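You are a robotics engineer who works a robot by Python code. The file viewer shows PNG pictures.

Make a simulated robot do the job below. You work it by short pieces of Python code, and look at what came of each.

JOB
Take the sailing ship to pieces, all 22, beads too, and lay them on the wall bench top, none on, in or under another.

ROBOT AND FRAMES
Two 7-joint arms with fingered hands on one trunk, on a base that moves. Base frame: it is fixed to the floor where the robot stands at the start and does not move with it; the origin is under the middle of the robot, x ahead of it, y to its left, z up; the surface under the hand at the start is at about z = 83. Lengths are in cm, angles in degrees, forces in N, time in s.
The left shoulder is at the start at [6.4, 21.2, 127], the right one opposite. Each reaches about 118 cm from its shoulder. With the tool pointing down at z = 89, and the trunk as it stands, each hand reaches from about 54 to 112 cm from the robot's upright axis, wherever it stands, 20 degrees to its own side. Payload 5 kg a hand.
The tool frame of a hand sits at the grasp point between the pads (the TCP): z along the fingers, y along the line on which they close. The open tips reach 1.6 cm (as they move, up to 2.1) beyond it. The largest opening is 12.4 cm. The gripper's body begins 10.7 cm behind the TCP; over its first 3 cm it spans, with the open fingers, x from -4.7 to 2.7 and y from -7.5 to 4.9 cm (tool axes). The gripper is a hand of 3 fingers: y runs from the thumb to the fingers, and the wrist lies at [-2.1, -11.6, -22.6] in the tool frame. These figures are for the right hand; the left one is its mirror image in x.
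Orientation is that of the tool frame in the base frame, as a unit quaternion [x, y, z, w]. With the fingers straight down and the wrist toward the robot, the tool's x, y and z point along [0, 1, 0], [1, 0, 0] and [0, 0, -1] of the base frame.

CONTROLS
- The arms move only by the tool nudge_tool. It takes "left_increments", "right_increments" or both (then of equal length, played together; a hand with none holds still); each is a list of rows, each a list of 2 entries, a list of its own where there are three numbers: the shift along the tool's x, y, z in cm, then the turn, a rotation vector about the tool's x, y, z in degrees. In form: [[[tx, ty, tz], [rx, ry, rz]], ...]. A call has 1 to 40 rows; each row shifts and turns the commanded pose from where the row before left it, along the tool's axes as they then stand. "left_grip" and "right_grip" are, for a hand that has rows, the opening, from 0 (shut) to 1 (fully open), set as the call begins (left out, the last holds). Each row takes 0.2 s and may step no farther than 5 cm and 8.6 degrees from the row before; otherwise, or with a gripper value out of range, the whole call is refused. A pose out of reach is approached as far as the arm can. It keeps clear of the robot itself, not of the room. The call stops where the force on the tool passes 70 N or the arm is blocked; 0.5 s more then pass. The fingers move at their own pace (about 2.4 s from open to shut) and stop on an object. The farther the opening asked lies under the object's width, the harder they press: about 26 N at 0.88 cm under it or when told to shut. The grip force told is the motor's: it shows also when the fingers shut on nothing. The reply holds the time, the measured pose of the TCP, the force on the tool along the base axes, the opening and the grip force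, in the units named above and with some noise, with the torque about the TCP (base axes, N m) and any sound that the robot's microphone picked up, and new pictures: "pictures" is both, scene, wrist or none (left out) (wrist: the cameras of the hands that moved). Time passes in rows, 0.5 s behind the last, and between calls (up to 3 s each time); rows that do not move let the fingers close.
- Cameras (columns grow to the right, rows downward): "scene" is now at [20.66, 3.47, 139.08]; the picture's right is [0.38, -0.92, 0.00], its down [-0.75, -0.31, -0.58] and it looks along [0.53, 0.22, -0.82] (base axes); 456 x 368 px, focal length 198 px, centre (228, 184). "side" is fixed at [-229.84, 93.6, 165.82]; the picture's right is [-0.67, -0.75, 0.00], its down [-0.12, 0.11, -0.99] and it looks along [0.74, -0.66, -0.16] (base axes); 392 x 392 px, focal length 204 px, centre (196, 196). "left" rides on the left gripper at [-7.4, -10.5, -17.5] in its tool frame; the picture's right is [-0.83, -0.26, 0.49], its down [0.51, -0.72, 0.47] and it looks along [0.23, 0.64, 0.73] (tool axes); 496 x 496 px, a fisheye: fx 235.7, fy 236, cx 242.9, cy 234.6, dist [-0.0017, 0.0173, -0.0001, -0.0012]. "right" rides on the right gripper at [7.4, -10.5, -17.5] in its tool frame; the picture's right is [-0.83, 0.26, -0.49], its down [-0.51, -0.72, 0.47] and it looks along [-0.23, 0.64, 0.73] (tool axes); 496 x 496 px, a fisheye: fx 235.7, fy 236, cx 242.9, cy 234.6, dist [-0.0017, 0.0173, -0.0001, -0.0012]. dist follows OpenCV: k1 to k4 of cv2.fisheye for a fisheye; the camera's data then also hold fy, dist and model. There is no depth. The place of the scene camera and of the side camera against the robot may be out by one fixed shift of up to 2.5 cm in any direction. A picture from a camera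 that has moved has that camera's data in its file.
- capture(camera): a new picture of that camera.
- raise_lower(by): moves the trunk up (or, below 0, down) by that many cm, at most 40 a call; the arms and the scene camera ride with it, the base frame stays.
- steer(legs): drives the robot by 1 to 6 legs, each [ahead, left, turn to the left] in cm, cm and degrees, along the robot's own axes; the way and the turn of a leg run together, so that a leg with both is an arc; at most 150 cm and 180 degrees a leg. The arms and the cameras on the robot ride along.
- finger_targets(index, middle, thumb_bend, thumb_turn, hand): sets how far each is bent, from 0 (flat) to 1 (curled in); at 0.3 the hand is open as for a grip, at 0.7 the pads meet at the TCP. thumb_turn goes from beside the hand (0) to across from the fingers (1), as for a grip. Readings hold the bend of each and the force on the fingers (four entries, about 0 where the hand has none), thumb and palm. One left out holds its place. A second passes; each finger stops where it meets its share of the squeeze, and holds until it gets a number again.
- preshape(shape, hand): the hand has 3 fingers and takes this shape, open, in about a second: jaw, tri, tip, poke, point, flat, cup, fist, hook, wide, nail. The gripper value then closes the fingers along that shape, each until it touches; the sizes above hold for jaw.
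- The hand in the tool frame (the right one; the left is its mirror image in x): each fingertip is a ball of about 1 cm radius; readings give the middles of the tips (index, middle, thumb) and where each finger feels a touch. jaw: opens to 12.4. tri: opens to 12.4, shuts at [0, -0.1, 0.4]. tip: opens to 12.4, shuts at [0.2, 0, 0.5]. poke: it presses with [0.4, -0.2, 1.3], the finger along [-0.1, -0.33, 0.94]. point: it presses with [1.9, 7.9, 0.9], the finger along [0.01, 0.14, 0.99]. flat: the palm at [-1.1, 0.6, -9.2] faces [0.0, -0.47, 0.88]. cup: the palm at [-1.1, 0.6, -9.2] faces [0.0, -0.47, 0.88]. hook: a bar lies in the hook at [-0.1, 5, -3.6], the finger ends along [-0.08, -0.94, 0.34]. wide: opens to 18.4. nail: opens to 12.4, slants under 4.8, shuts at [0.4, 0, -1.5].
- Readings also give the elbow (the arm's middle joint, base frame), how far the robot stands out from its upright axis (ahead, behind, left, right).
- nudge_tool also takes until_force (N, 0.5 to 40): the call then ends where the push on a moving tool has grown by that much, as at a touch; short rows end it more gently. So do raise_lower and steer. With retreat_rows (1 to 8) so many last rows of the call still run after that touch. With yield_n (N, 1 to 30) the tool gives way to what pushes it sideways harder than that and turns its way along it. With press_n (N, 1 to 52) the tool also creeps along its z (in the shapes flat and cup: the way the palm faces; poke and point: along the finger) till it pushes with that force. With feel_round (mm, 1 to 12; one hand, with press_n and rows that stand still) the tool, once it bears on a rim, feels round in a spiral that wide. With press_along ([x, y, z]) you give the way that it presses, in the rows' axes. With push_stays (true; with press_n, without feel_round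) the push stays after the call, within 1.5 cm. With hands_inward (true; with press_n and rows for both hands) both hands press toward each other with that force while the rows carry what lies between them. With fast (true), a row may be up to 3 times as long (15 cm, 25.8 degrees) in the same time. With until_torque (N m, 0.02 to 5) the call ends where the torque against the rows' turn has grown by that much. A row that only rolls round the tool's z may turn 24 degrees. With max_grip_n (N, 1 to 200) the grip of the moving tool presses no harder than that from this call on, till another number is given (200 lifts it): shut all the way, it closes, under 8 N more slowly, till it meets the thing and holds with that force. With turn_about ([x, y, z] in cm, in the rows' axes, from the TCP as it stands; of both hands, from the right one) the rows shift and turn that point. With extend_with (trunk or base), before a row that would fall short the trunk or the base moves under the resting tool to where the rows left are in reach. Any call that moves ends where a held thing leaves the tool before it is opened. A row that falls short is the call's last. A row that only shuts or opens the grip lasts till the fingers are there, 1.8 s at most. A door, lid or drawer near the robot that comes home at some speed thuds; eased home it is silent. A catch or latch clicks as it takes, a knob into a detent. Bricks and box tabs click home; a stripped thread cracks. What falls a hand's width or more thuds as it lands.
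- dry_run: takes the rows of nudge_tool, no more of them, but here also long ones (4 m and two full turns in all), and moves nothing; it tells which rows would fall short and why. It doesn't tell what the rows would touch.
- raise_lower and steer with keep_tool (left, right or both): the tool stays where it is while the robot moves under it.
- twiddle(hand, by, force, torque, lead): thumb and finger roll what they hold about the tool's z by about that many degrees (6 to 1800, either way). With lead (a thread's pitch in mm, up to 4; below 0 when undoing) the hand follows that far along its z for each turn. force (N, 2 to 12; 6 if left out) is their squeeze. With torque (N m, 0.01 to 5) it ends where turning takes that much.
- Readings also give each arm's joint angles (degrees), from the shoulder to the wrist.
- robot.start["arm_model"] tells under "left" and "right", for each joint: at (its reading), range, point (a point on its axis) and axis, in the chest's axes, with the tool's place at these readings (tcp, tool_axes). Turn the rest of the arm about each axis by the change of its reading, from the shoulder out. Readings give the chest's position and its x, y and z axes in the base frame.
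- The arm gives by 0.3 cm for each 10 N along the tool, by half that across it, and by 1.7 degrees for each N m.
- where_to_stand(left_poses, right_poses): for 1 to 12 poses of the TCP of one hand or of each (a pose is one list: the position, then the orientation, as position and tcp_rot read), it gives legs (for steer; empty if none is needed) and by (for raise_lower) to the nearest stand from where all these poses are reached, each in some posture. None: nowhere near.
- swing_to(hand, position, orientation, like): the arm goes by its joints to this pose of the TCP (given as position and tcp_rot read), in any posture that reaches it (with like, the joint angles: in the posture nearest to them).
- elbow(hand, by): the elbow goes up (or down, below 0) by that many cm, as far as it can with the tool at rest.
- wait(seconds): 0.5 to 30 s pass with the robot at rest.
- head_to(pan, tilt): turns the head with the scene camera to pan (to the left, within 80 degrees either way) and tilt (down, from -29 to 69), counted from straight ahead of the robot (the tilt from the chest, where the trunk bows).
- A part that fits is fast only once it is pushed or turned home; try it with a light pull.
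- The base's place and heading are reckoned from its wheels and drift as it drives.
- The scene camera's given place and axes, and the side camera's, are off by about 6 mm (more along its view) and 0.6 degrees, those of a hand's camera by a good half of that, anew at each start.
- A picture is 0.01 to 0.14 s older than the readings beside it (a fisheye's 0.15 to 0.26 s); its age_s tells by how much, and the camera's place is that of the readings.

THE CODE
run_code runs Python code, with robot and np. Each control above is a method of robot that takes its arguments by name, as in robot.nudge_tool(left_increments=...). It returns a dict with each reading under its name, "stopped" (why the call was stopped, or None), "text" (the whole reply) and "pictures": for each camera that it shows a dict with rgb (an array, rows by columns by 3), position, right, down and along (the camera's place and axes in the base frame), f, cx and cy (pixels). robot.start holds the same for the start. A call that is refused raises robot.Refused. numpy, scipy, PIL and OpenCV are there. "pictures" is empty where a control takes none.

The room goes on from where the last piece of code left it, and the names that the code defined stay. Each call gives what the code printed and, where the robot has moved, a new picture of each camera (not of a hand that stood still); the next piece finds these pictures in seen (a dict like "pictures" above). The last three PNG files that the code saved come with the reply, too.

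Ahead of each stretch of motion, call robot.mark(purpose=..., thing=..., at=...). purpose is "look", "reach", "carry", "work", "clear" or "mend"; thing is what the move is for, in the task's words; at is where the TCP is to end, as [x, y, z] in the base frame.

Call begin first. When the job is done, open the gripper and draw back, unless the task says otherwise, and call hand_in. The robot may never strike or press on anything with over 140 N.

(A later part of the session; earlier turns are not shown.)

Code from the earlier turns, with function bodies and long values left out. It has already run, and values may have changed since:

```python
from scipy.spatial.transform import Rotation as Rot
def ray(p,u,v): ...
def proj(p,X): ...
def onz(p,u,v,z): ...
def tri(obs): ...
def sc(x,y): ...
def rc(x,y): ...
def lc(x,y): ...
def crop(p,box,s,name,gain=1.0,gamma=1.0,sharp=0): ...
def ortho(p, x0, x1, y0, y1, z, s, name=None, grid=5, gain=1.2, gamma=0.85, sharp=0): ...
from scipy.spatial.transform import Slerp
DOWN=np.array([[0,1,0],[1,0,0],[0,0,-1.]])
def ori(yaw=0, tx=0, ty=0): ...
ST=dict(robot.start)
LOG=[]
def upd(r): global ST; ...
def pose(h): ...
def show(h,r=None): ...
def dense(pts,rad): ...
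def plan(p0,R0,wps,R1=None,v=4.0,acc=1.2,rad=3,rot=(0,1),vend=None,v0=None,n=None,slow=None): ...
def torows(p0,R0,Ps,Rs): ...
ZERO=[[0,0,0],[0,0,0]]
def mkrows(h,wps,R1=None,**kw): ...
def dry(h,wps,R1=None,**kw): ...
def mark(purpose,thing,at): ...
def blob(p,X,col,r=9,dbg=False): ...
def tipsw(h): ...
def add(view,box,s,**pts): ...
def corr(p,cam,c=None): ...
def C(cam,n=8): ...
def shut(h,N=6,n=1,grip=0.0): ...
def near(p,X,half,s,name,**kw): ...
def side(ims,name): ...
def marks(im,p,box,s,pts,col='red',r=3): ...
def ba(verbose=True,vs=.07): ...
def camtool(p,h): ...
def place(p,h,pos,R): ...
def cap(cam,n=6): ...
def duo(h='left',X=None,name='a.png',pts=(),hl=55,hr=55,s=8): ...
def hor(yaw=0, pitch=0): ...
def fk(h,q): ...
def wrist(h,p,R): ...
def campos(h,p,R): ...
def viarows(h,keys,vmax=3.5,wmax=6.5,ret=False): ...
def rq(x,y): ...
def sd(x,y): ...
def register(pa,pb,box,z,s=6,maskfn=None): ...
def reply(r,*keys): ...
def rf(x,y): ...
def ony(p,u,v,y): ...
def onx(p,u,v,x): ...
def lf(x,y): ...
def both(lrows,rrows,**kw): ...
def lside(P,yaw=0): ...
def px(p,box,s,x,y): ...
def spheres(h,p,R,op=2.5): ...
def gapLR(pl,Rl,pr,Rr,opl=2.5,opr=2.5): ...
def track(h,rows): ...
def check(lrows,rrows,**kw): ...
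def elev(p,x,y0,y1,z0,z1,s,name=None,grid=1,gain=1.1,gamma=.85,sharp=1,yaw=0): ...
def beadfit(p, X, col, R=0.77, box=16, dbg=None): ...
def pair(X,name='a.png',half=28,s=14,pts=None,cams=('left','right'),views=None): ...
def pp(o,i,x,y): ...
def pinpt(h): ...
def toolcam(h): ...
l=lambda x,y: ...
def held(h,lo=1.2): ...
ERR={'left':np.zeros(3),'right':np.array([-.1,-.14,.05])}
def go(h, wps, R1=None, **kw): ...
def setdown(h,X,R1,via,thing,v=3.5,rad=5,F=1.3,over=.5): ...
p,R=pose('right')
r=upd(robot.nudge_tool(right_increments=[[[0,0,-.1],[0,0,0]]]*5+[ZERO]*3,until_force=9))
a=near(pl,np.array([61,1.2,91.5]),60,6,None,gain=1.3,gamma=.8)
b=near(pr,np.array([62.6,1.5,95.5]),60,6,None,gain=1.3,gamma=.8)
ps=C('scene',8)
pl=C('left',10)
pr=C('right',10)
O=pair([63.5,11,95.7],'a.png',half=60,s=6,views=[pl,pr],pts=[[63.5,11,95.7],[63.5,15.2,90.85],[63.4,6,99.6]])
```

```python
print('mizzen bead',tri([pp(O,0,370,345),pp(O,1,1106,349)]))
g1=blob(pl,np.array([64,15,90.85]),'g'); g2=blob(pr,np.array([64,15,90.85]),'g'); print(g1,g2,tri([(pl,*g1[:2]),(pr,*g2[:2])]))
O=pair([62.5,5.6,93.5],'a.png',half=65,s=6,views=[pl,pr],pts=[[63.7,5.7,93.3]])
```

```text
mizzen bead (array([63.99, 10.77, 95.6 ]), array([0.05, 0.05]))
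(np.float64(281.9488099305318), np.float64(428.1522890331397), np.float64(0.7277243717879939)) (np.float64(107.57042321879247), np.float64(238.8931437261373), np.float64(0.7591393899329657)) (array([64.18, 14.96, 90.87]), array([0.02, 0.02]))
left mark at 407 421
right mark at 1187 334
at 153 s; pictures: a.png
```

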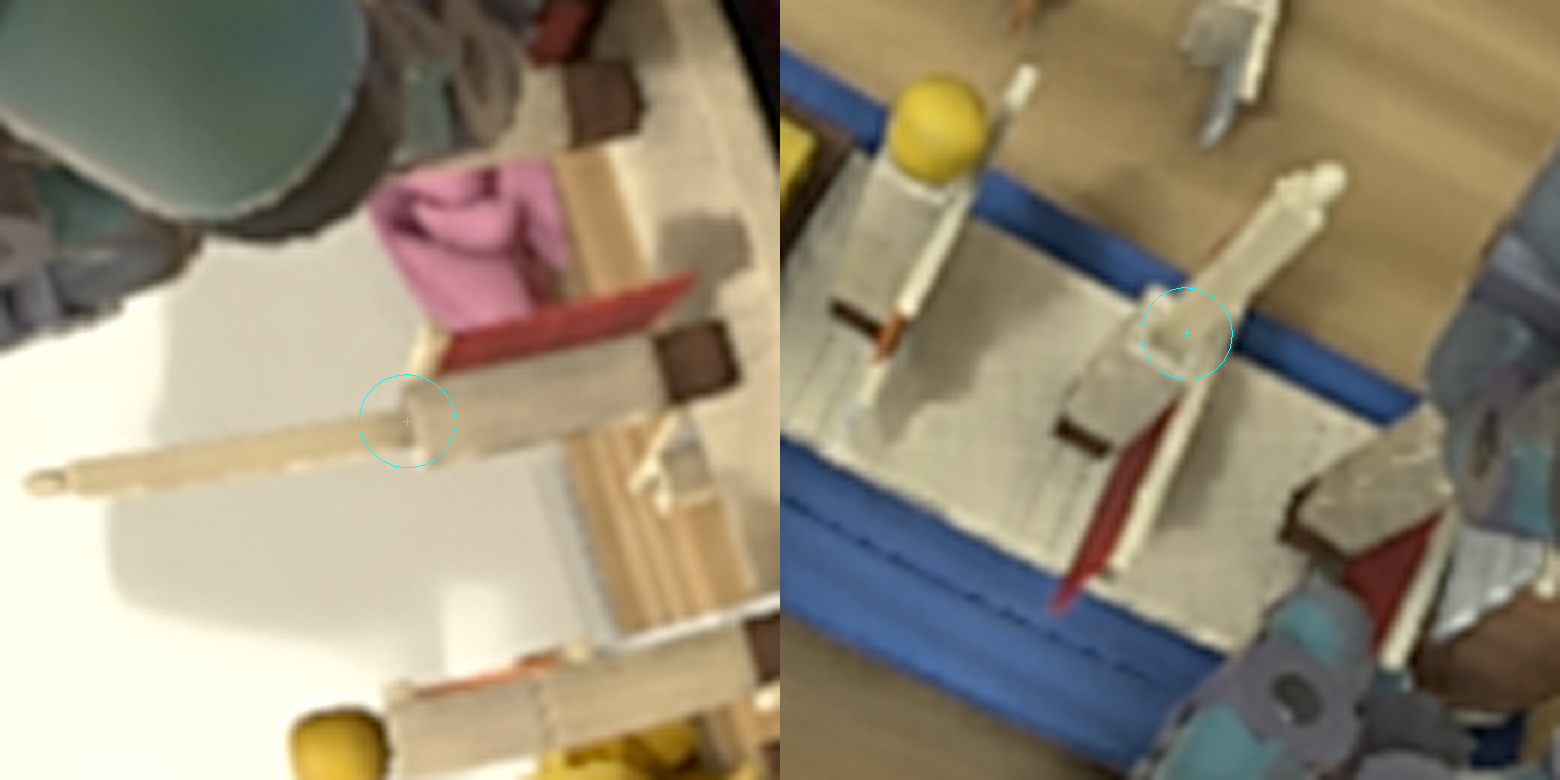

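```python
print('pin top',tri([pp(O,0,28,484),pp(O,1,1330,176)]))
print('sleeve top',tri([pp(O,0,410,428),pp(O,1,1176,332)]))
print('wing bottom corner',tri([pp(O,0,695,275),pp(O,1,1054,612)]))
print('yard near end',tri([pp(O,0,432,338),pp(O,1,1121,568)]))
print('main collar',tri([pp(O,0,700,362),pp(O,1,1095,425)]))
print('fore collar',tri([pp(O,0,603,98),pp(O,1,1320,520)]))
print(ST['right_joint angles'],ST['left_joint angles'])
m=robot.start['arm_model']; print(m['right']['range'],m['left']['range'])
def pq(p,R): return [float(x) for x in p]+[float(x) for x in Rot.from_matrix(R).as_quat()]
for nm,R in [('tx-45',ori(0,-45)),('tx-30',ori(0,-30))]:
    print(nm,robot.where_to_stand(right_poses=[pq([63.5,1,95],R)])['text'])
for X,yaw,tx in [([60,45,84.1],0,45),([70,35,84.1],0,45),([80,35,84.1],0,45),([70,35,84.1],0,60),([70,35,84.1],20,45)]:
    print(X,yaw,tx,robot.where_to_stand(right_poses=[pq(X,ori(yaw,tx))])['text'])
```

```text
pin top (array([63.66,  5.69, 99.47]), array([0.06, 0.06]))
sleeve top (array([63.65,  5.86, 93.29]), array([0.02, 0.02]))
wing bottom corner (array([59.34,  5.71, 89.35]), array([0., 0.]))
yard near end (array([59.54,  5.58, 93.1 ]), array([0.05, 0.05]))
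main collar (array([63.41,  5.97, 88.42]), array([0.03, 0.03]))
fore collar (array([63.27,  0.92, 88.52]), array([0.05, 0.05]))
[84.2, 53.9, -65.8, 130.2, -140.0, 90.8, -106.1] [87.2, 24.5, -92.9, 123.9, 3.6, -63.4, 4.9]
[[-66.0, 170.0], [-23.0, 147.0], [-147.0, 147.0], [2.0, 144.0], [-164.0, 164.0], [-115.0, 115.0], [-172.0, 172.0]] [[-66.0, 170.0], [-23.0, 147.0], [-147.0, 147.0], [2.0, 144.0], [-164.0, 164.0], [-115.0, 115.0], [-172.0, 172.0]]
tx-45 legs: []
by: 0.0
tx-30 legs: []
by: 0.0
[60, 45, 84.1] 0 45 legs: []
by: 10.0
[70, 35, 84.1] 0 45 legs: []
by: 10.0
[80, 35, 84.1] 0 45 legs: []
by: 0.0
[70, 35, 84.1] 0 60 legs: []
by: 0.0
[70, 35, 84.1] 20 45 legs: []
by: 0.0
at 153 s; pictures: scene, side
```

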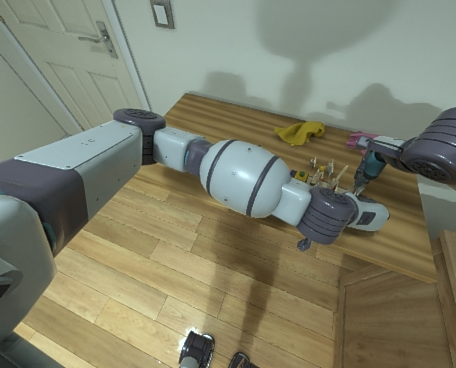

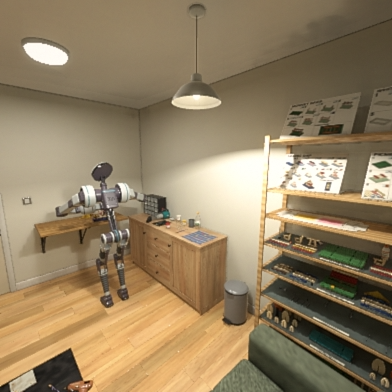

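```python
def longrows(h,keys):
    p,R=pose(h); rows=[]
    for q,Q in keys:
        q=np.array(q,float); rows.append([(R.T@(q-p)).tolist(),Rot.from_matrix(R.T@Q).as_rotvec(degrees=True).tolist()]); p,R=q,Q
    return rows
def dryk(h,keys):
    t=robot.dry_run(**{h+'_increments':longrows(h,keys)})['text']; print(t); return t
for t0 in (-20,-30,-45):
    print('== start',t0)
    dryk('right',[([62.8,2.5,102],ori(-6)),([63.6,5.8,98],ori(-4,t0)),([63.6,5.8,105],ori(-4,t0)),([70,25,100],ori(0,20)),([72,36,84.2],ori(0,90+t0))])
```

```text
== start -20
right hand would fall short: row 5 (row 5: the arm would meet the other arm; short by 8.6 cm and 23.0 degrees; another posture of the arm reaches the last pose; with extend_with the robot looks for a place from which the rows are in reach)
right fingertips at the last pose, as now bent (base frame): [[72.6, 36.5, 84.5], [71.5, 30.0, 85.1], [71.1, 36.3, 84.1]]
== start -30
right hand would fall short: row 5 (row 5: the arm would meet the other arm; short by 6.8 cm and 14.0 degrees; another posture of the arm reaches the last pose; with extend_with the robot looks for a place from which the rows are in reach)
right fingertips at the last pose, as now bent (base frame): [[72.6, 36.6, 84.4], [71.5, 30.3, 86.1], [71.1, 36.2, 84.1]]
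== start -45
right hand would fall short: row 5 (row 5: the arm would meet the other arm; short by 2.4 cm and 3.0 degrees; the last pose is in reach with the trunk moved by -5.0 cm; with extend_with the robot looks for a place from which the rows are in reach)
right fingertips at the last pose, as now bent (base frame): [[72.6, 36.6, 84.3], [71.5, 30.9, 87.6], [71.1, 36.2, 84.0]]
at 153 s; pictures: scene, side
```

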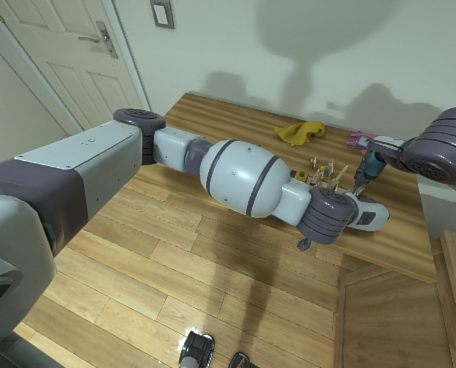

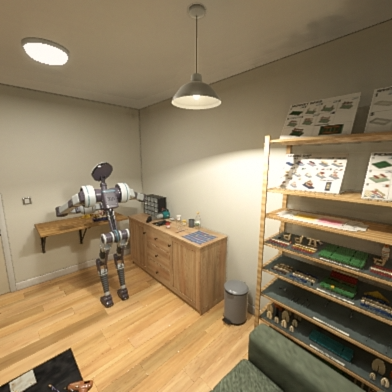

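```python
pL,RL=pose('left'); pR,RR=pose('right')
LS2=lside(35,-5)
lrows=[ZERO]*4+viarows('left',[(pL-RL[:,2]*2.6,RL),([56.6,3.1,93.7],lside(35,-2)),([57.4,5.75,93.3],LS2),([58.2,5.72,92.9],LS2)],vmax=1.6)
rrows=viarows('right',[(pR+[0,.9,.15],RR),(pR+[.1,1.2,2.5],RR),([65,0,105],ori(-5,0))],vmax=1.4)
print(len(lrows),len(rrows)); ok,g=check(lrows,rrows)
if ok:
    mark('mend','main mast lower sail',[58.2,5.72,92.9])
    r=both(lrows+[ZERO]*3,rrows,left_grip=.11)
    pl=C('left',8); pr=C('right',8)
    O=pair([62,5.6,92.5],'a.png',half=65,s=6,views=[pl,pr],pts=[[59.34,5.71,89.35],[59.54,5.58,93.1],[63.65,5.86,93.29]])
```

```text
13 10
gaps [2. 2. 3. 4. 5. 6. 7. 9. 9. 9. 9. 9. 9.]
every row is in reach
left t 153.2 pos [59.69  0.77 91.63] rot [ 43.46 -42.35 -81.18] F [-0.9, -2.7, -0.4] T [0.05, -0.06, 0.05] gap 0.01 grip 0.0 ff [2.1, 0.0, 0.0, 0.0, 0.7, 0.0] stop stopped in row 1 (right hand): the held thing left the tool; the commanded pose is now the measured one []
right t 153.2 pos [62.78  1.51 97.28] rot [ 0.08 -0.08 -6.32] F [-0.4, 1.3, 1.9] T [-0.12, -0.01, 0.0] gap 0.04 grip 11.5 ff [1.2, 0.0, 0.0, 0.0, 1.0, 0.0] stop stopped in row 1 (right hand): the held thing left the tool; the commanded pose is now the measured one []
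left mark at 630 295
left mark at 366 355
left mark at 346 449
right mark at 1082 572
right mark at 1145 526
right mark at 1204 293
at 154 s; pictures: scene, right, left, side, a.png
```

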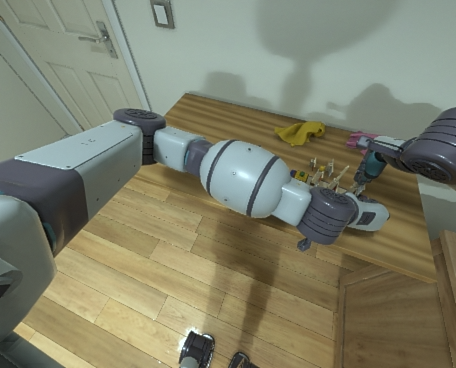

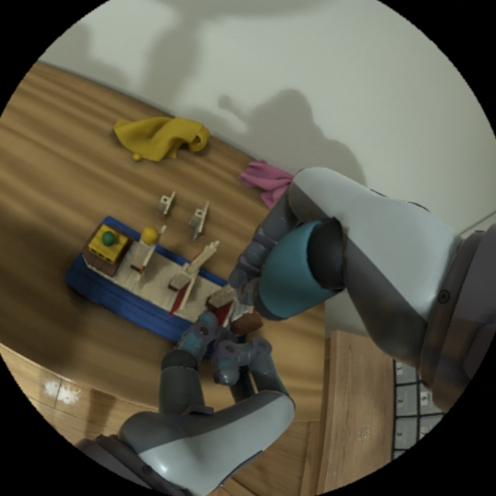

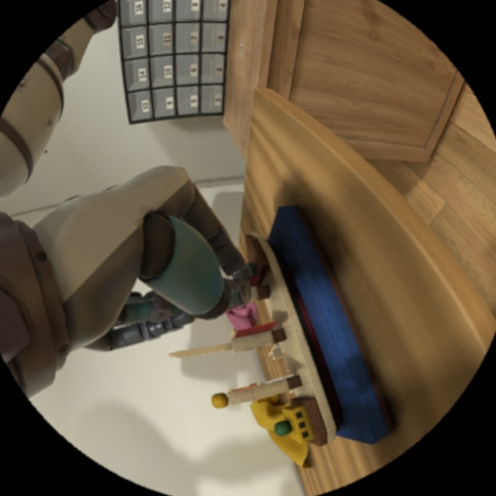

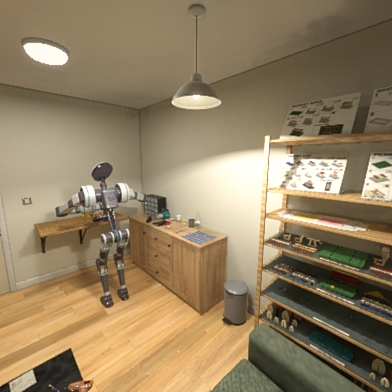

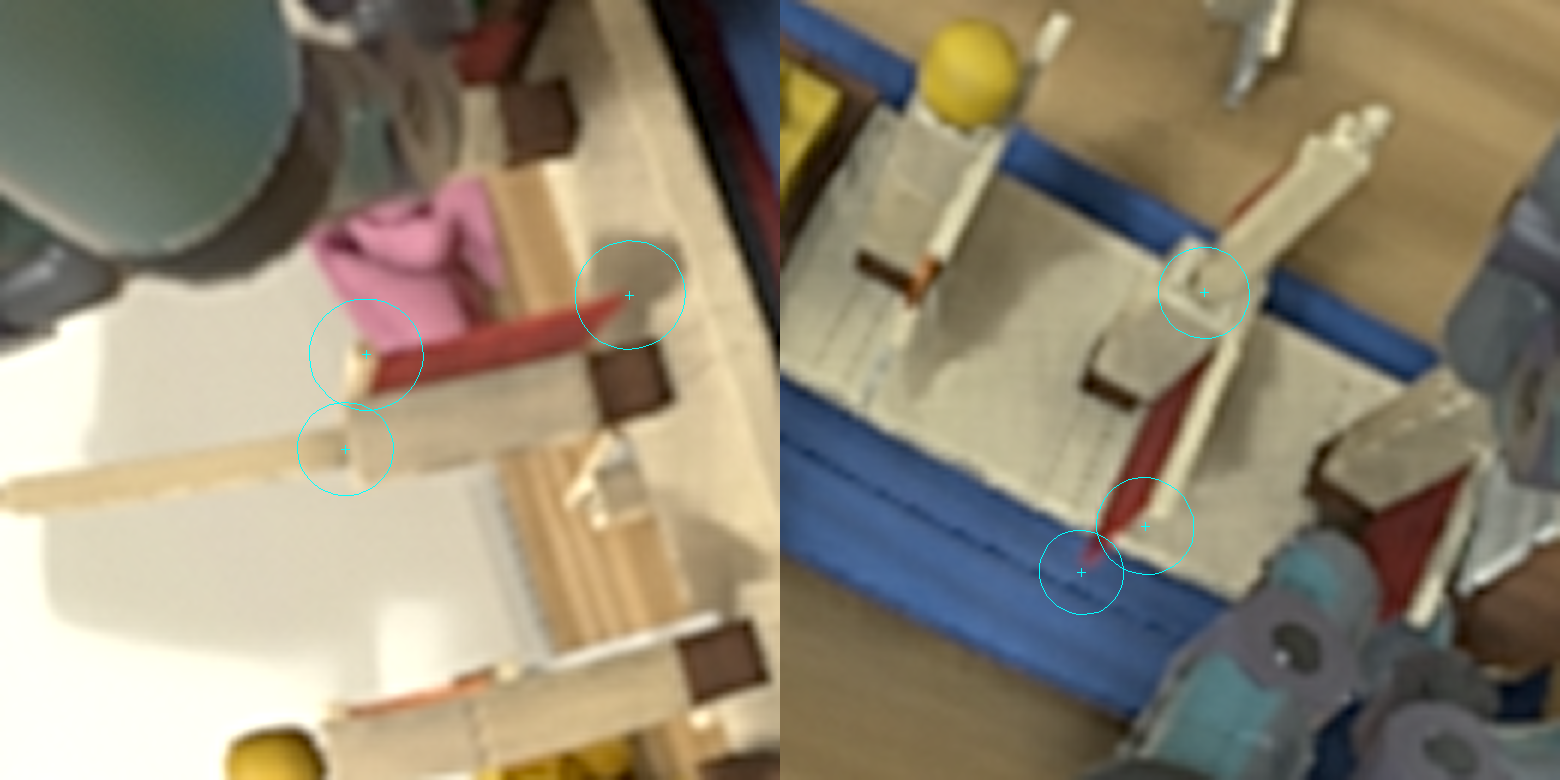

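```python
pL,RL=pose('left'); pR,RR=pose('right')
lrows=[ZERO]*2+viarows('left',[(pL-RL[:,2]*2.6,RL),([56.7,3.1,93.7],lside(35,-2)),([57.5,5.75,93.3],LS2),([58.3,5.72,92.9],LS2)],vmax=1.6)
rrows=viarows('right',[(pR+[0,.9,.15],RR),(pR+[.1,1.2,2.5],RR),([65,0,105],ori(-5,0))],vmax=1.4)
mark('mend','main mast lower sail',[58.3,5.72,92.9])
r=both(lrows+[ZERO]*3,rrows,left_grip=.11,right_grip=.16)
pl=C('left',8); pr=C('right',8)
O=pair([62,5.6,92.5],'a.png',half=65,s=6,views=[pl,pr],pts=[[59.34,5.71,89.35],[59.54,5.58,93.1],[63.65,5.86,93.29]])
print(tipsw('left'))
```

```text
left t 156.6 pos [58.32  5.9  92.98] rot [ 41.43 -45.38 -86.9 ] F [0.6, 0.1, -0.1] T [-0.02, -0.01, -0.01] gap 1.6 grip 0.0 ff [0.0, 0.0, 0.0, 0.1, 0.0, 0.0] stop None []
right t 156.6 pos [ 64.94   0.2  105.16] rot [-0.16  0.32 -4.78] F [-0.2, -0.7, -0.2] T [0.01, 0.01, 0.02] gap 1.85 grip 0.0 ff [0.0, 0.0, 0.1, 0.1, 0.1, 0.0] stop None []
left mark at 587 278
left mark at 366 322
left mark at 353 464
right mark at 1112 521
right mark at 1143 500
right mark at 1199 314
[[58.49  4.2  92.54]
 [54.34  6.7  97.21]
 [58.7   7.58 92.84]]
at 157 s; pictures: scene, right, left, side, a.png
```

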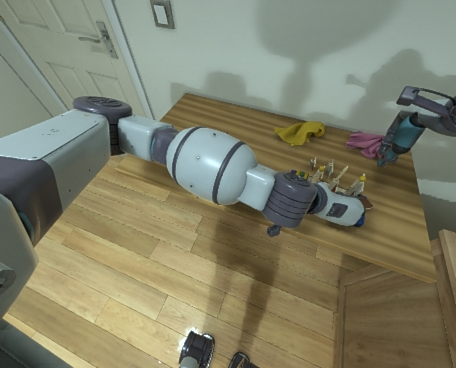

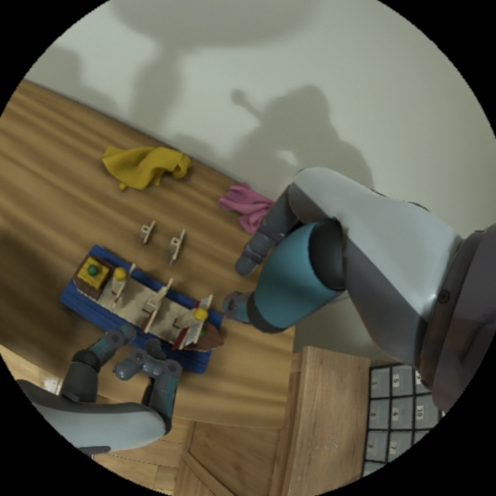

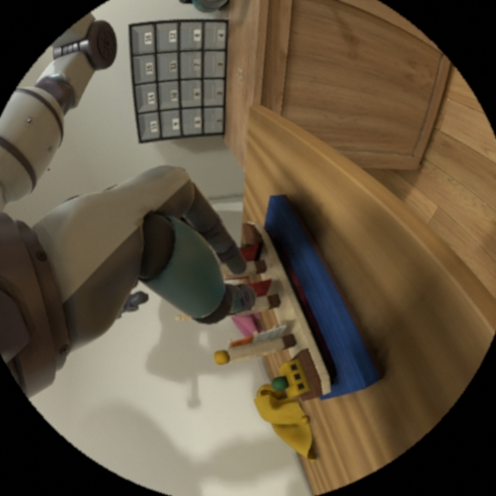

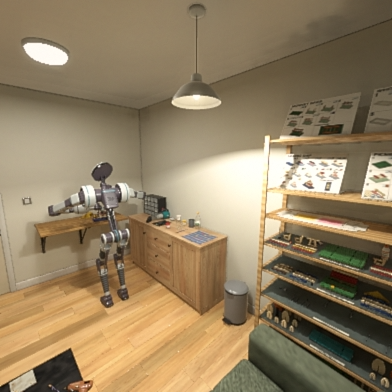

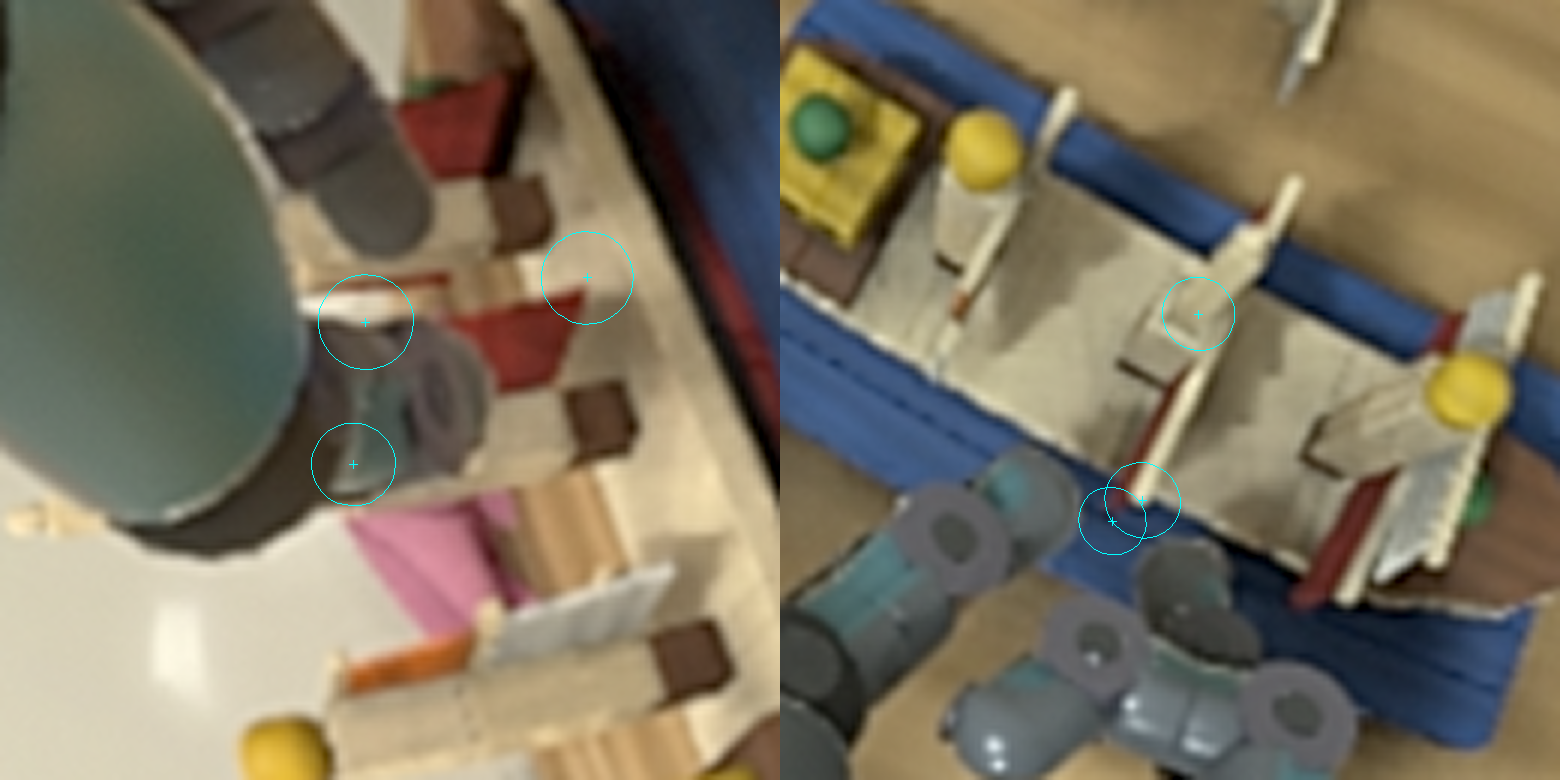

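```python
T=np.array([60.45,5.3,91.65]); mark('reach','main mast lower sail',T)
ERR['left']=np.zeros(3)
go('left',[T],lside(35,-6),v=1.0)
shut('left',7,n=1)
print(held('left'))
if held('left'):
    p=pose('left')[0]; mark('carry','main mast lower sail',p+[0,-.1,11.2])
    go('left',[p+[0,-.1,11.2]],v=1.3,acc=.4,hold=2,opts=dict(until_force=4))
pl=C('left',8); pr=C('right',8)
O=pair([63,5.6,97],'a.png',half=80,s=5,views=[pl,pr],pts=[[63.66,5.7,99.47]])
```

```text
left t 157.8 pos [60.32  5.34 91.65] rot [ 41.12 -45.64 -87.51] F [-0.3, 0.4, 1.8] T [0.0, 0.02, -0.04] gap 1.6 grip 0.0 ff [0.1, 0.1, 0.1, 0.0, 0.1, 0.1] stop None []
left t 159.2 pos [60.31  5.31 91.63] rot [ 41.05 -45.75 -87.74] F [0.2, 0.0, 0.4] T [0.04, -0.01, 0.01] gap 0.0 grip 7.7 ff [0.3, 0.1, 0.0, 0.0, 0.3, 0.0] stop None []
  tips [[60.34, 4.85, 91.09], [56.23, 6.23, 95.99], [60.62, 6.42, 91.37]]
False
left mark at 292 446
right mark at 1234 351
at 159 s; pictures: scene, left, side, a.png
```

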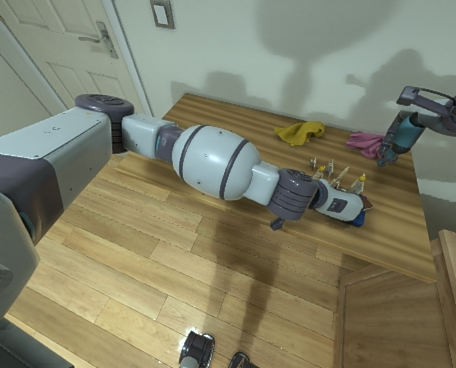

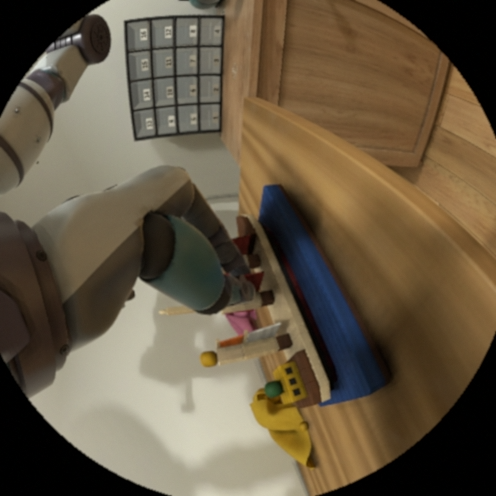

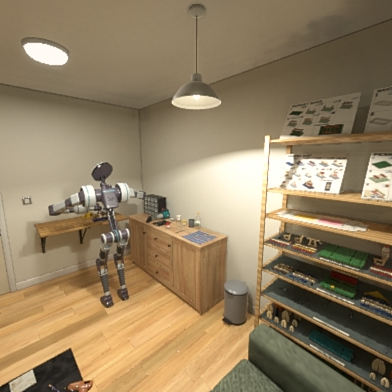

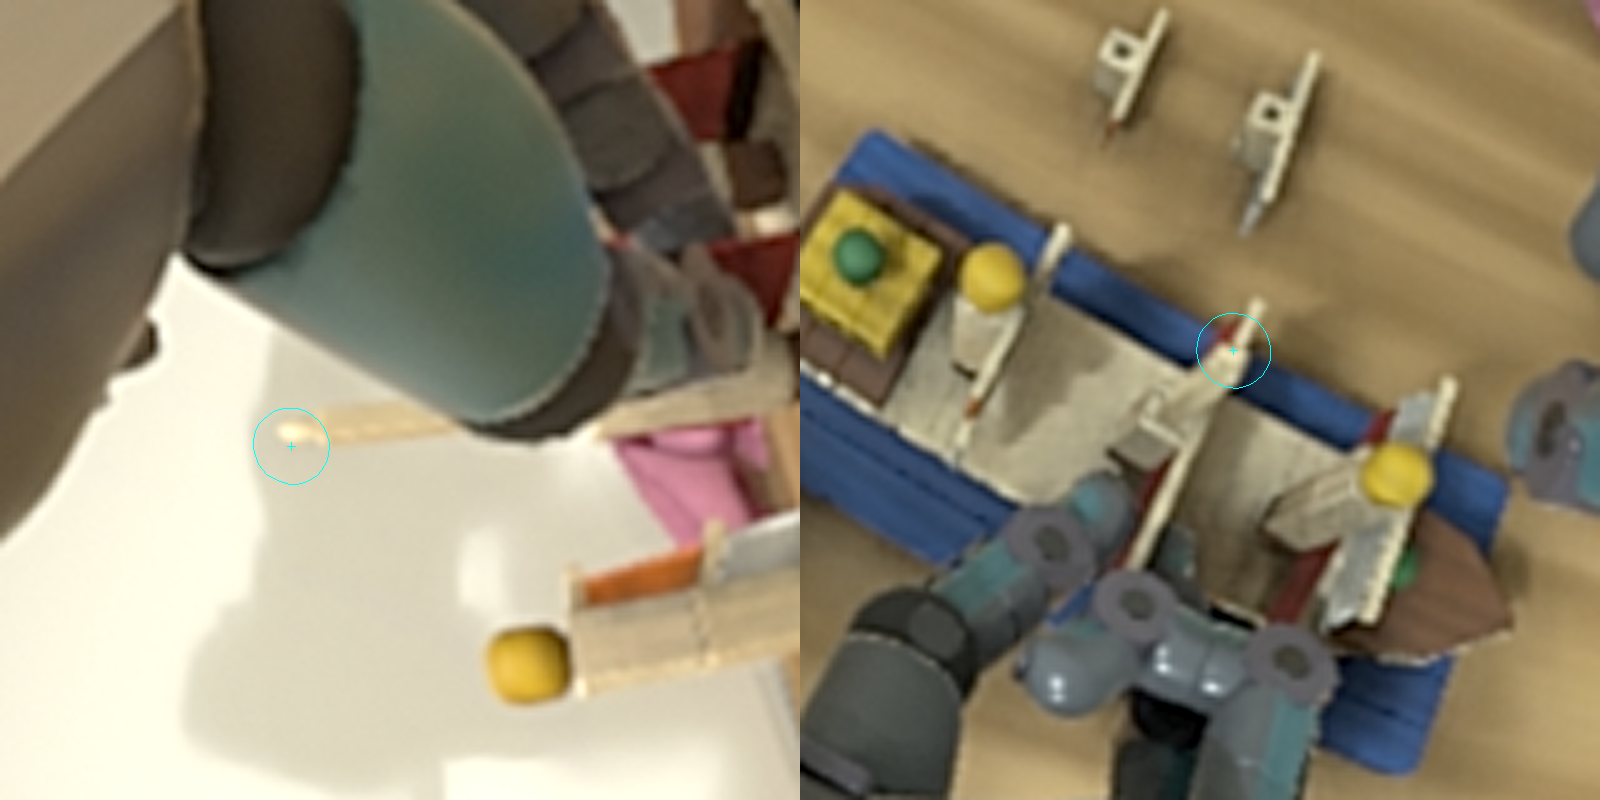

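```python
p=pose('left')[0]; mark('carry','main mast lower sail',p+[0,-.1,11.2])
go('left',[p+[0,-.1,11.2]],v=1.3,acc=.4,pre=2,hold=2,opts=dict(until_force=4))
pl=C('left',8); pr=C('right',8)
O=pair([63,5.6,99],'a.png',half=80,s=5,views=[pl,pr],pts=[[63.66,5.7,99.47]])
```

```text
left t 164.8 pos [ 60.4    5.16 102.69] rot [ 41.05 -45.75 -87.74] F [-0.6, 0.0, -0.5] T [-0.02, 0.01, -0.02] gap 0.0 grip 6.9 ff [5.8, 0.0, 0.1, 0.0, 5.7, 0.0] stop None []
left mark at 383 433
right mark at 1218 371
at 165 s; pictures: scene, left, side, a.png
```

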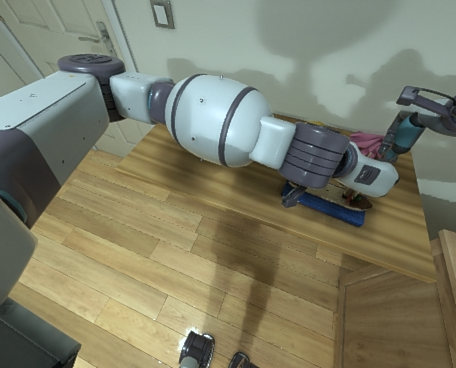

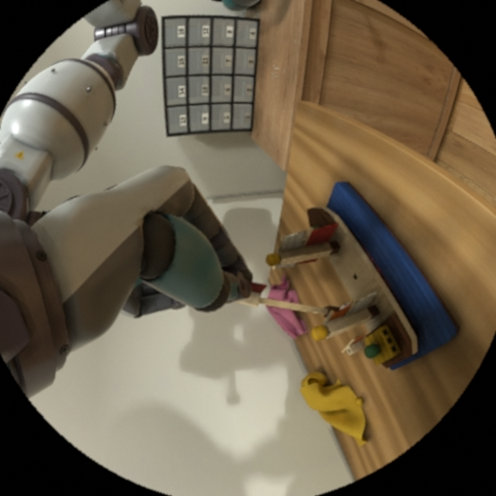

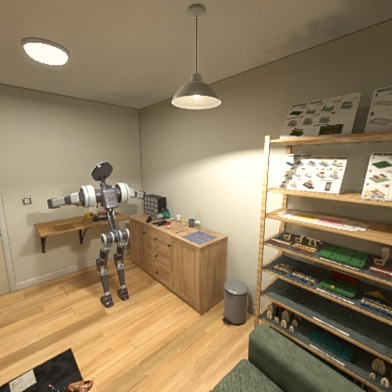

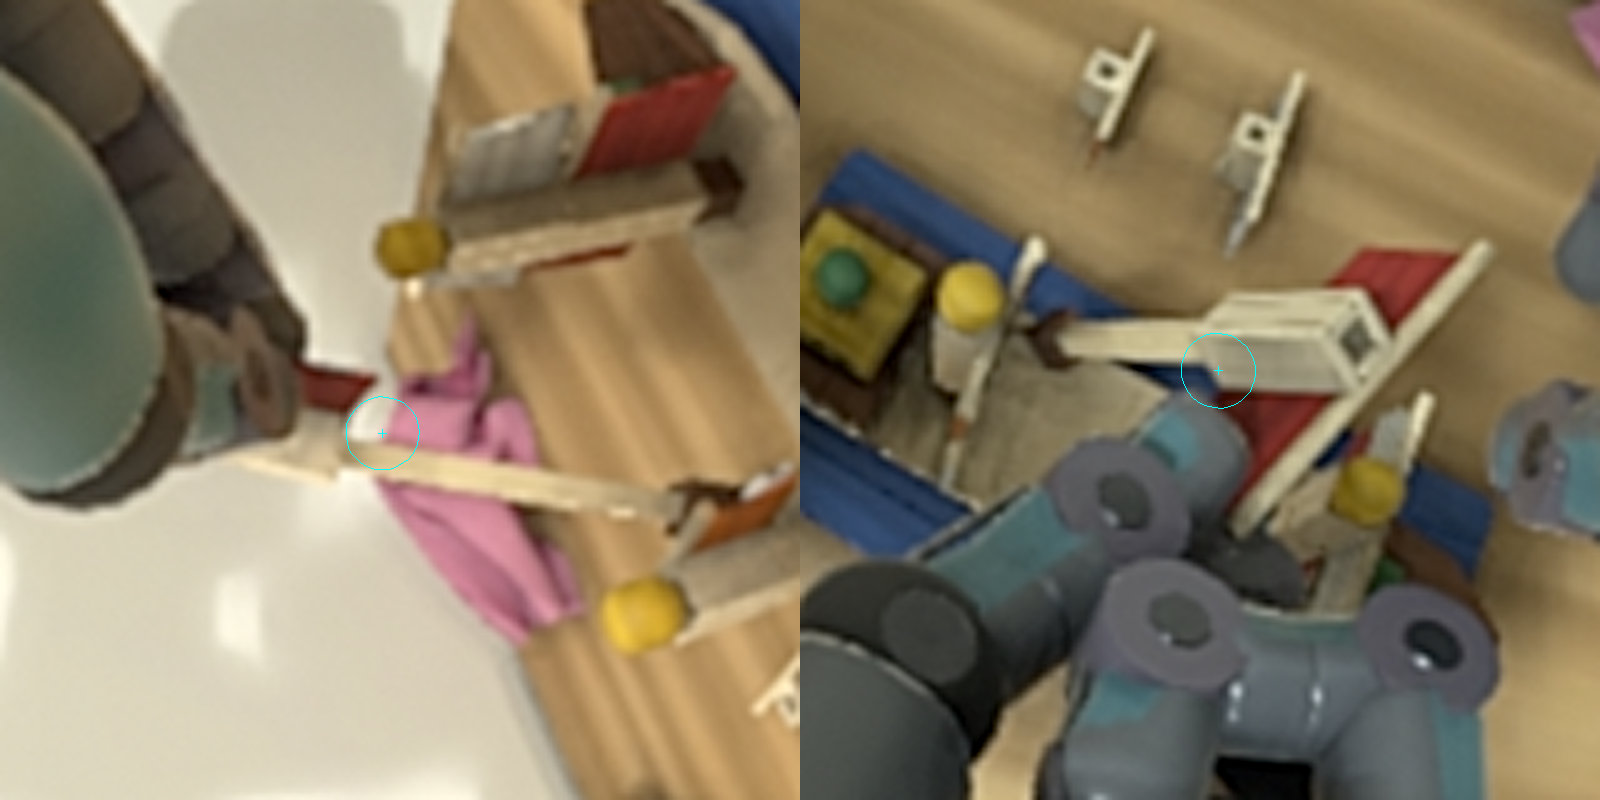

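```python
print('collar',tri([pp(O,0,697,508),pp(O,1,1052,338)]))
print('sleeve bottom',tri([pp(O,0,342,450),pp(O,1,1222,340)]))
print('mizzen bead',tri([pp(O,0,644,614),pp(O,1,970,296)]))
print('fore bead',tri([pp(O,0,412,248),pp(O,1,1368,493)]))
print(tipsw('left'),ST['left_fingertips'])
Xc=tri([pp(O,0,697,508),pp(O,1,1052,338)])[0]
pl=C('left',12); pr=C('right',12); ps=C('scene',10)
O2=pair(Xc,'a.png',half=36,s=11,views=[pl,pr],pts=[Xc])
crop(ps,(290,130,410,230),8,'b.png',1.2,.85,1)
```

```text
collar (array([64.71,  9.14, 93.04]), array([0.15, 0.15]))
sleeve bottom (array([ 63.9 ,   5.87, 100.39]), array([0.11, 0.11]))
mizzen bead (array([63.91, 11.26, 95.79]), array([0.08, 0.08]))
fore bead (array([63.16,  1.27, 97.23]), array([0., 0.]))
[[ 60.46   5.04 102.14]
 [ 55.38   6.06 107.68]
 [ 60.85   5.88 102.65]] [[-0.41, 0.11, 0.37], [1.17, -0.36, -7.03], [0.18, -0.76, 0.33]]
left mark at 402 407
right mark at 1200 403
at 165 s; pictures: a.png, b.png
```

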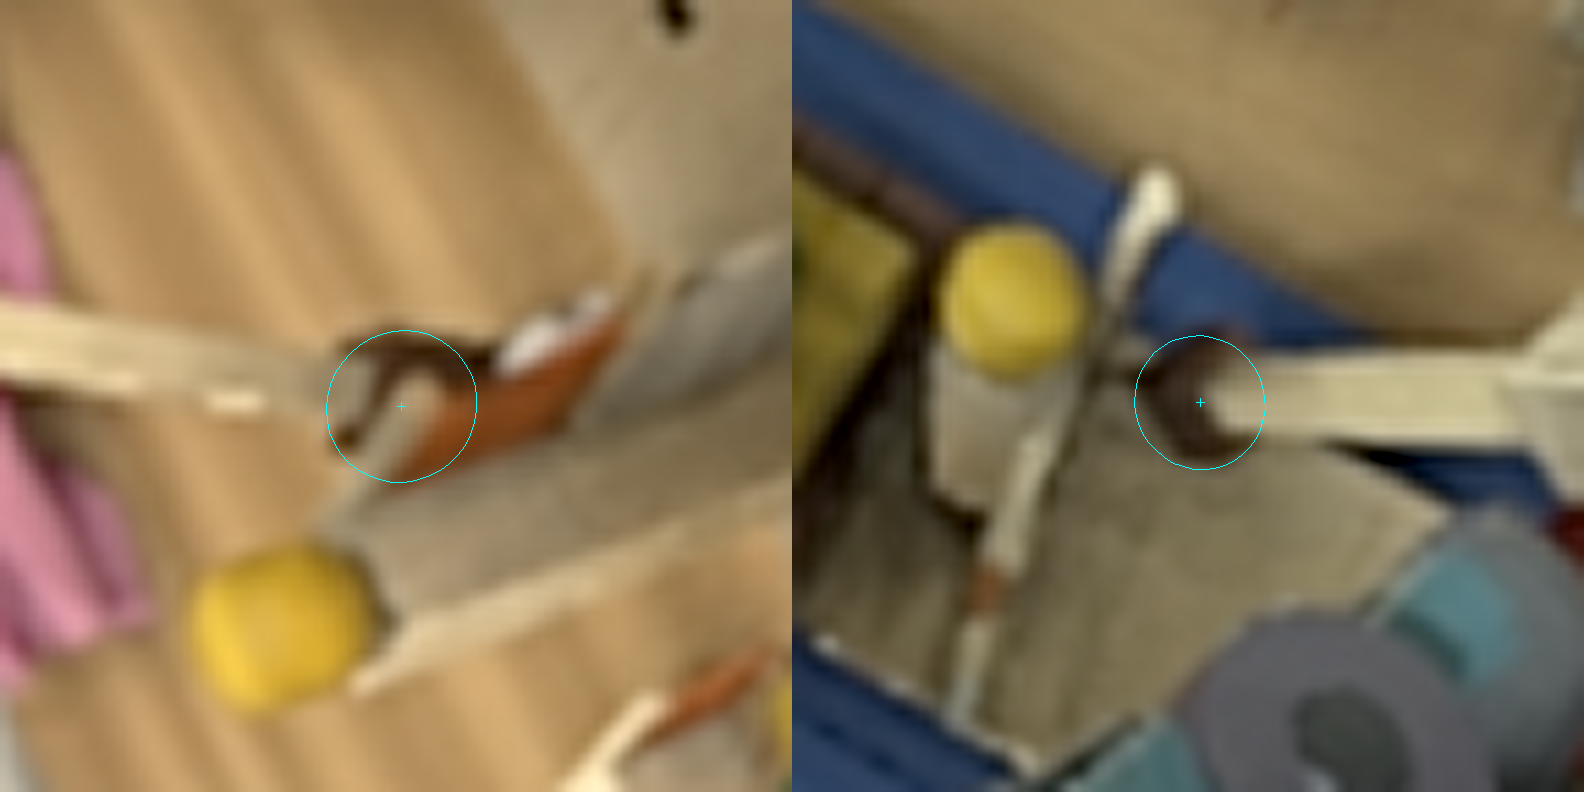

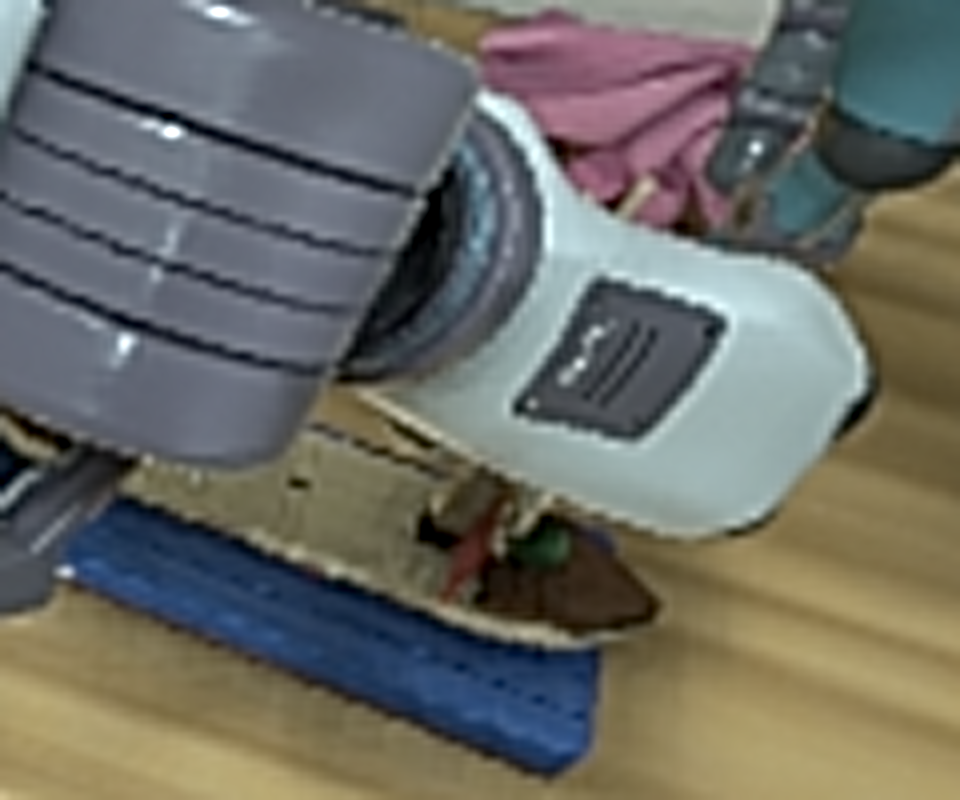

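```python
O=pair([64,6.5,99],'a.png',half=60,s=7,views=[pl,pr],pts=[[63.9,5.87,100.39],[64.71,9.14,93.04]])
A=np.array([63.9,5.87,100.39]); Cc=np.array([64.71,9.14,93.04]); u=(Cc-A)/np.linalg.norm(Cc-A); print(u)
```

```text
left mark at 325 406
left mark at 823 490
right mark at 1323 426
right mark at 1085 424
[ 0.1   0.4  -0.91]
at 165 s; pictures: a.png
```

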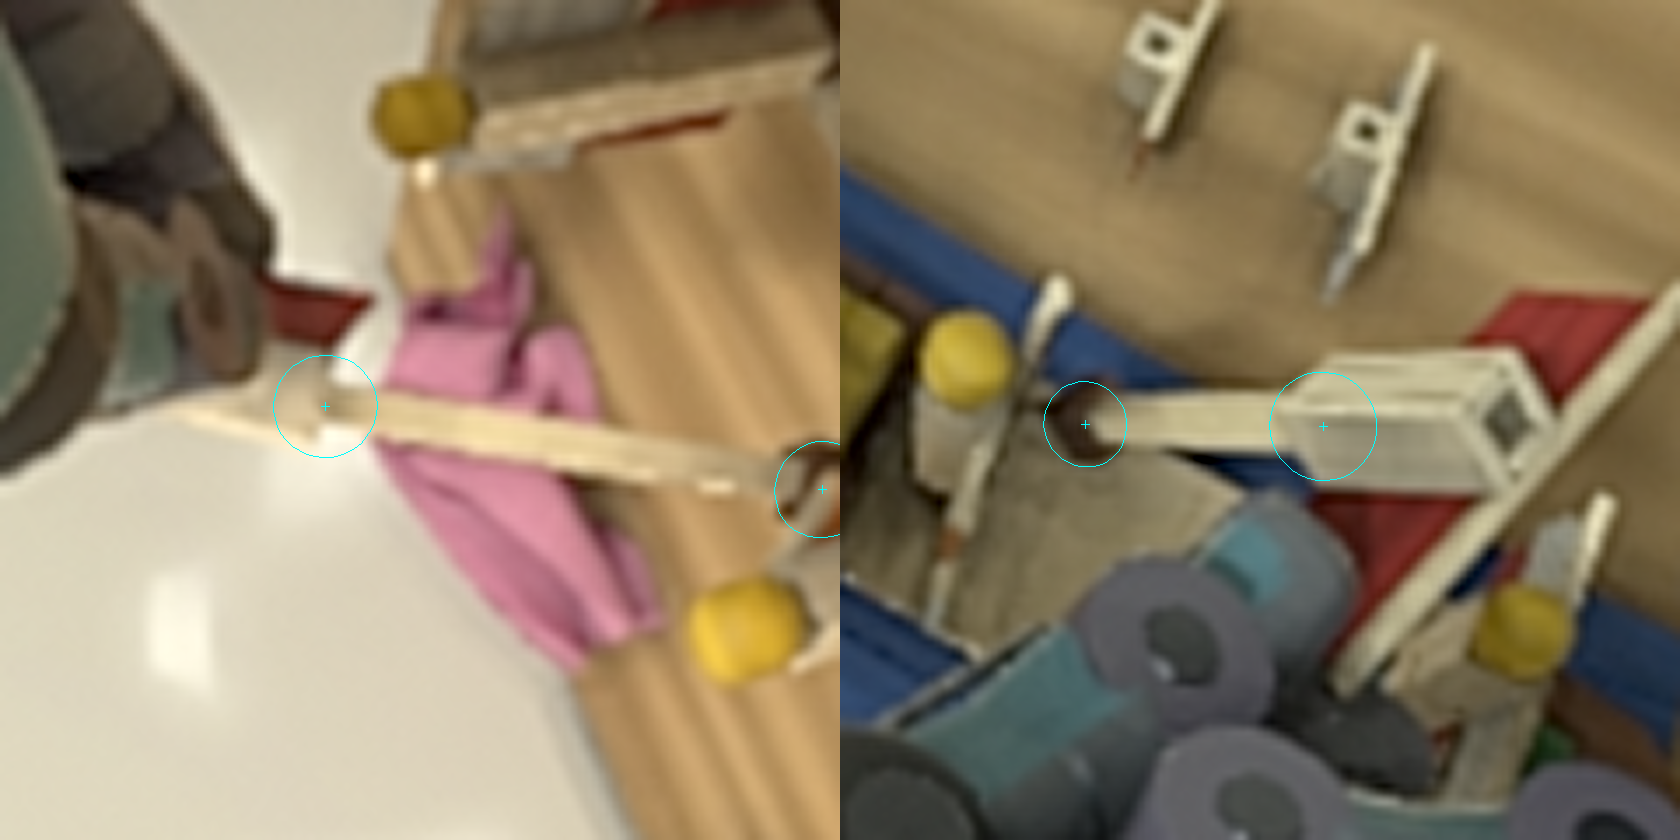

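```python
def plane2(a,b):
    o,d1=ray(*a); _,d2=ray(*b); n=np.cross(d1,d2); return n/np.linalg.norm(n),o
def line2(P1,P2,near_):
    (n1,o1),(n2,o2)=P1,P2; d=np.cross(n1,n2); print('plane angle',np.degrees(np.arcsin(np.linalg.norm(d))).round()); d/=np.linalg.norm(d)
    return np.linalg.solve(np.array([n1,n2,d]),[n1@o1,n2@o2,d@near_]),d
X0,d=line2(plane2(pp(O,0,380,415),pp(O,0,770,485)),plane2(pp(O,1,1290,421),pp(O,1,1120,424)),A); u=d*np.sign(-d[2]); print(X0,u)
ny,_=plane2(pp(O,1,1345,688),pp(O,1,1675,300)); n1=np.cross(ny,u); n1/=np.linalg.norm(n1); n1*=np.sign(n1[0]); n2=np.cross(-u,n1); print(n1,n2)
A=X0
def graspR(u,n1,ang):
    n2=np.cross(-u,n1); b=-u*np.cos(np.radians(ang))+n2*np.sin(np.radians(ang)); z=-b; y=n1; return np.array([np.cross(y,z),y,z]).T
for ang in (45,50,60):
  for s_ in (2.5,3.5,4.5):
    Rg=graspR(u,n1,ang); G=A+s_*u; T=G-Rg@np.array([.15,0,.35])
    print(ang,s_,T.round(2),Rot.from_matrix(Rg@DOWN.T).as_rotvec(degrees=True).round(),'gap',round(gapLR(*pose('left'),T,Rg,.6,1.6),1))
```

```text
plane angle 26.0
[ 64.12   5.7  100.32] [ 0.07  0.44 -0.9 ]
[ 0.93 -0.36 -0.11] [0.37 0.82 0.43]
45 2.5 [64.31  6.75 98.46] [-18.  10. -20.] gap 0.6
45 3.5 [64.37  7.19 97.56] [-18.  10. -20.] gap 0.9
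45 4.5 [64.44  7.63 96.67] [-18.  10. -20.] gap 0.5
50 2.5 [64.32  6.79 98.46] [-23.  11. -20.] gap 1.0
50 3.5 [64.39  7.22 97.56] [-23.  11. -20.] gap 1.4
50 4.5 [64.45  7.66 96.67] [-23.  11. -20.] gap 1.2
60 2.5 [64.34  6.85 98.45] [-33.  12. -19.] gap 1.6
60 3.5 [64.41  7.29 97.56] [-33.  12. -19.] gap 2.3
60 4.5 [64.47  7.72 96.66] [-33.  12. -19.] gap 3.0
at 165 s; pictures: none, as the robot has not moved
```

```python
Rg=graspR(u,n1,57); G=A+3.5*u; T=G-Rg@np.array([.15,0,.35]); b=-Rg[:,2]
pR,RR=pose('right'); Rm=Slerp([0,1],Rot.from_matrix([RR,Rg]))([.3,.75]).as_matrix()
rrows=viarows('right',[([67.3,2.5,107.8],Rm[0]),([68,8,107],Rm[1]),(T+5*b+[.8,0,0],Rg),(T+3*b,Rg)],vmax=2.2)
ok,g=check([],rrows,opl=.6,opr=1.8)
if ok and g>1:
    mark('mend','main mast',T+3*b)
    r=upd(robot.nudge_tool(right_increments=rrows+[ZERO]*3,right_grip=.15)); show('right');show('left')
    pl=C('left',8); pr=C('right',8)
    O=pair(G,'a.png',half=60,s=7,views=[pl,pr],pts=[A,G,A+8.08*u]); print(tipsw('right'))
```

```text
gaps [3. 3. 5. 5. 5. 5. 5. 4. 4. 3. 3. 2.]
every row is in reach
right t 168.2 pos [65.35  8.62 99.95] rot [-29.44  11.63 -19.05] F [-0.6, 0.5, 0.3] T [-0.01, -0.03, 0.02] gap 1.78 grip 0.1 ff [0.1, 0.0, 0.1, 0.0, 0.0, 0.1] stop None []
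left t 168.2 pos [ 60.35   5.19 102.71] rot [ 41.05 -45.75 -87.74] F [0.4, -0.8, 0.3] T [-0.02, 0.02, 0.02] gap 0.0 grip 7.2 ff [5.7, 0.0, 0.0, 0.0, 5.8, 0.0] stop None []
left mark at 206 383
left mark at 430 426
left mark at 705 472
right mark at 1506 481
right mark at 1269 428
right mark at 983 357
[[ 67.04   7.88  99.25]
 [ 66.27  10.31 105.49]
 [ 63.34   9.18  99.88]]
at 168 s; pictures: scene, right, side, a.png
```

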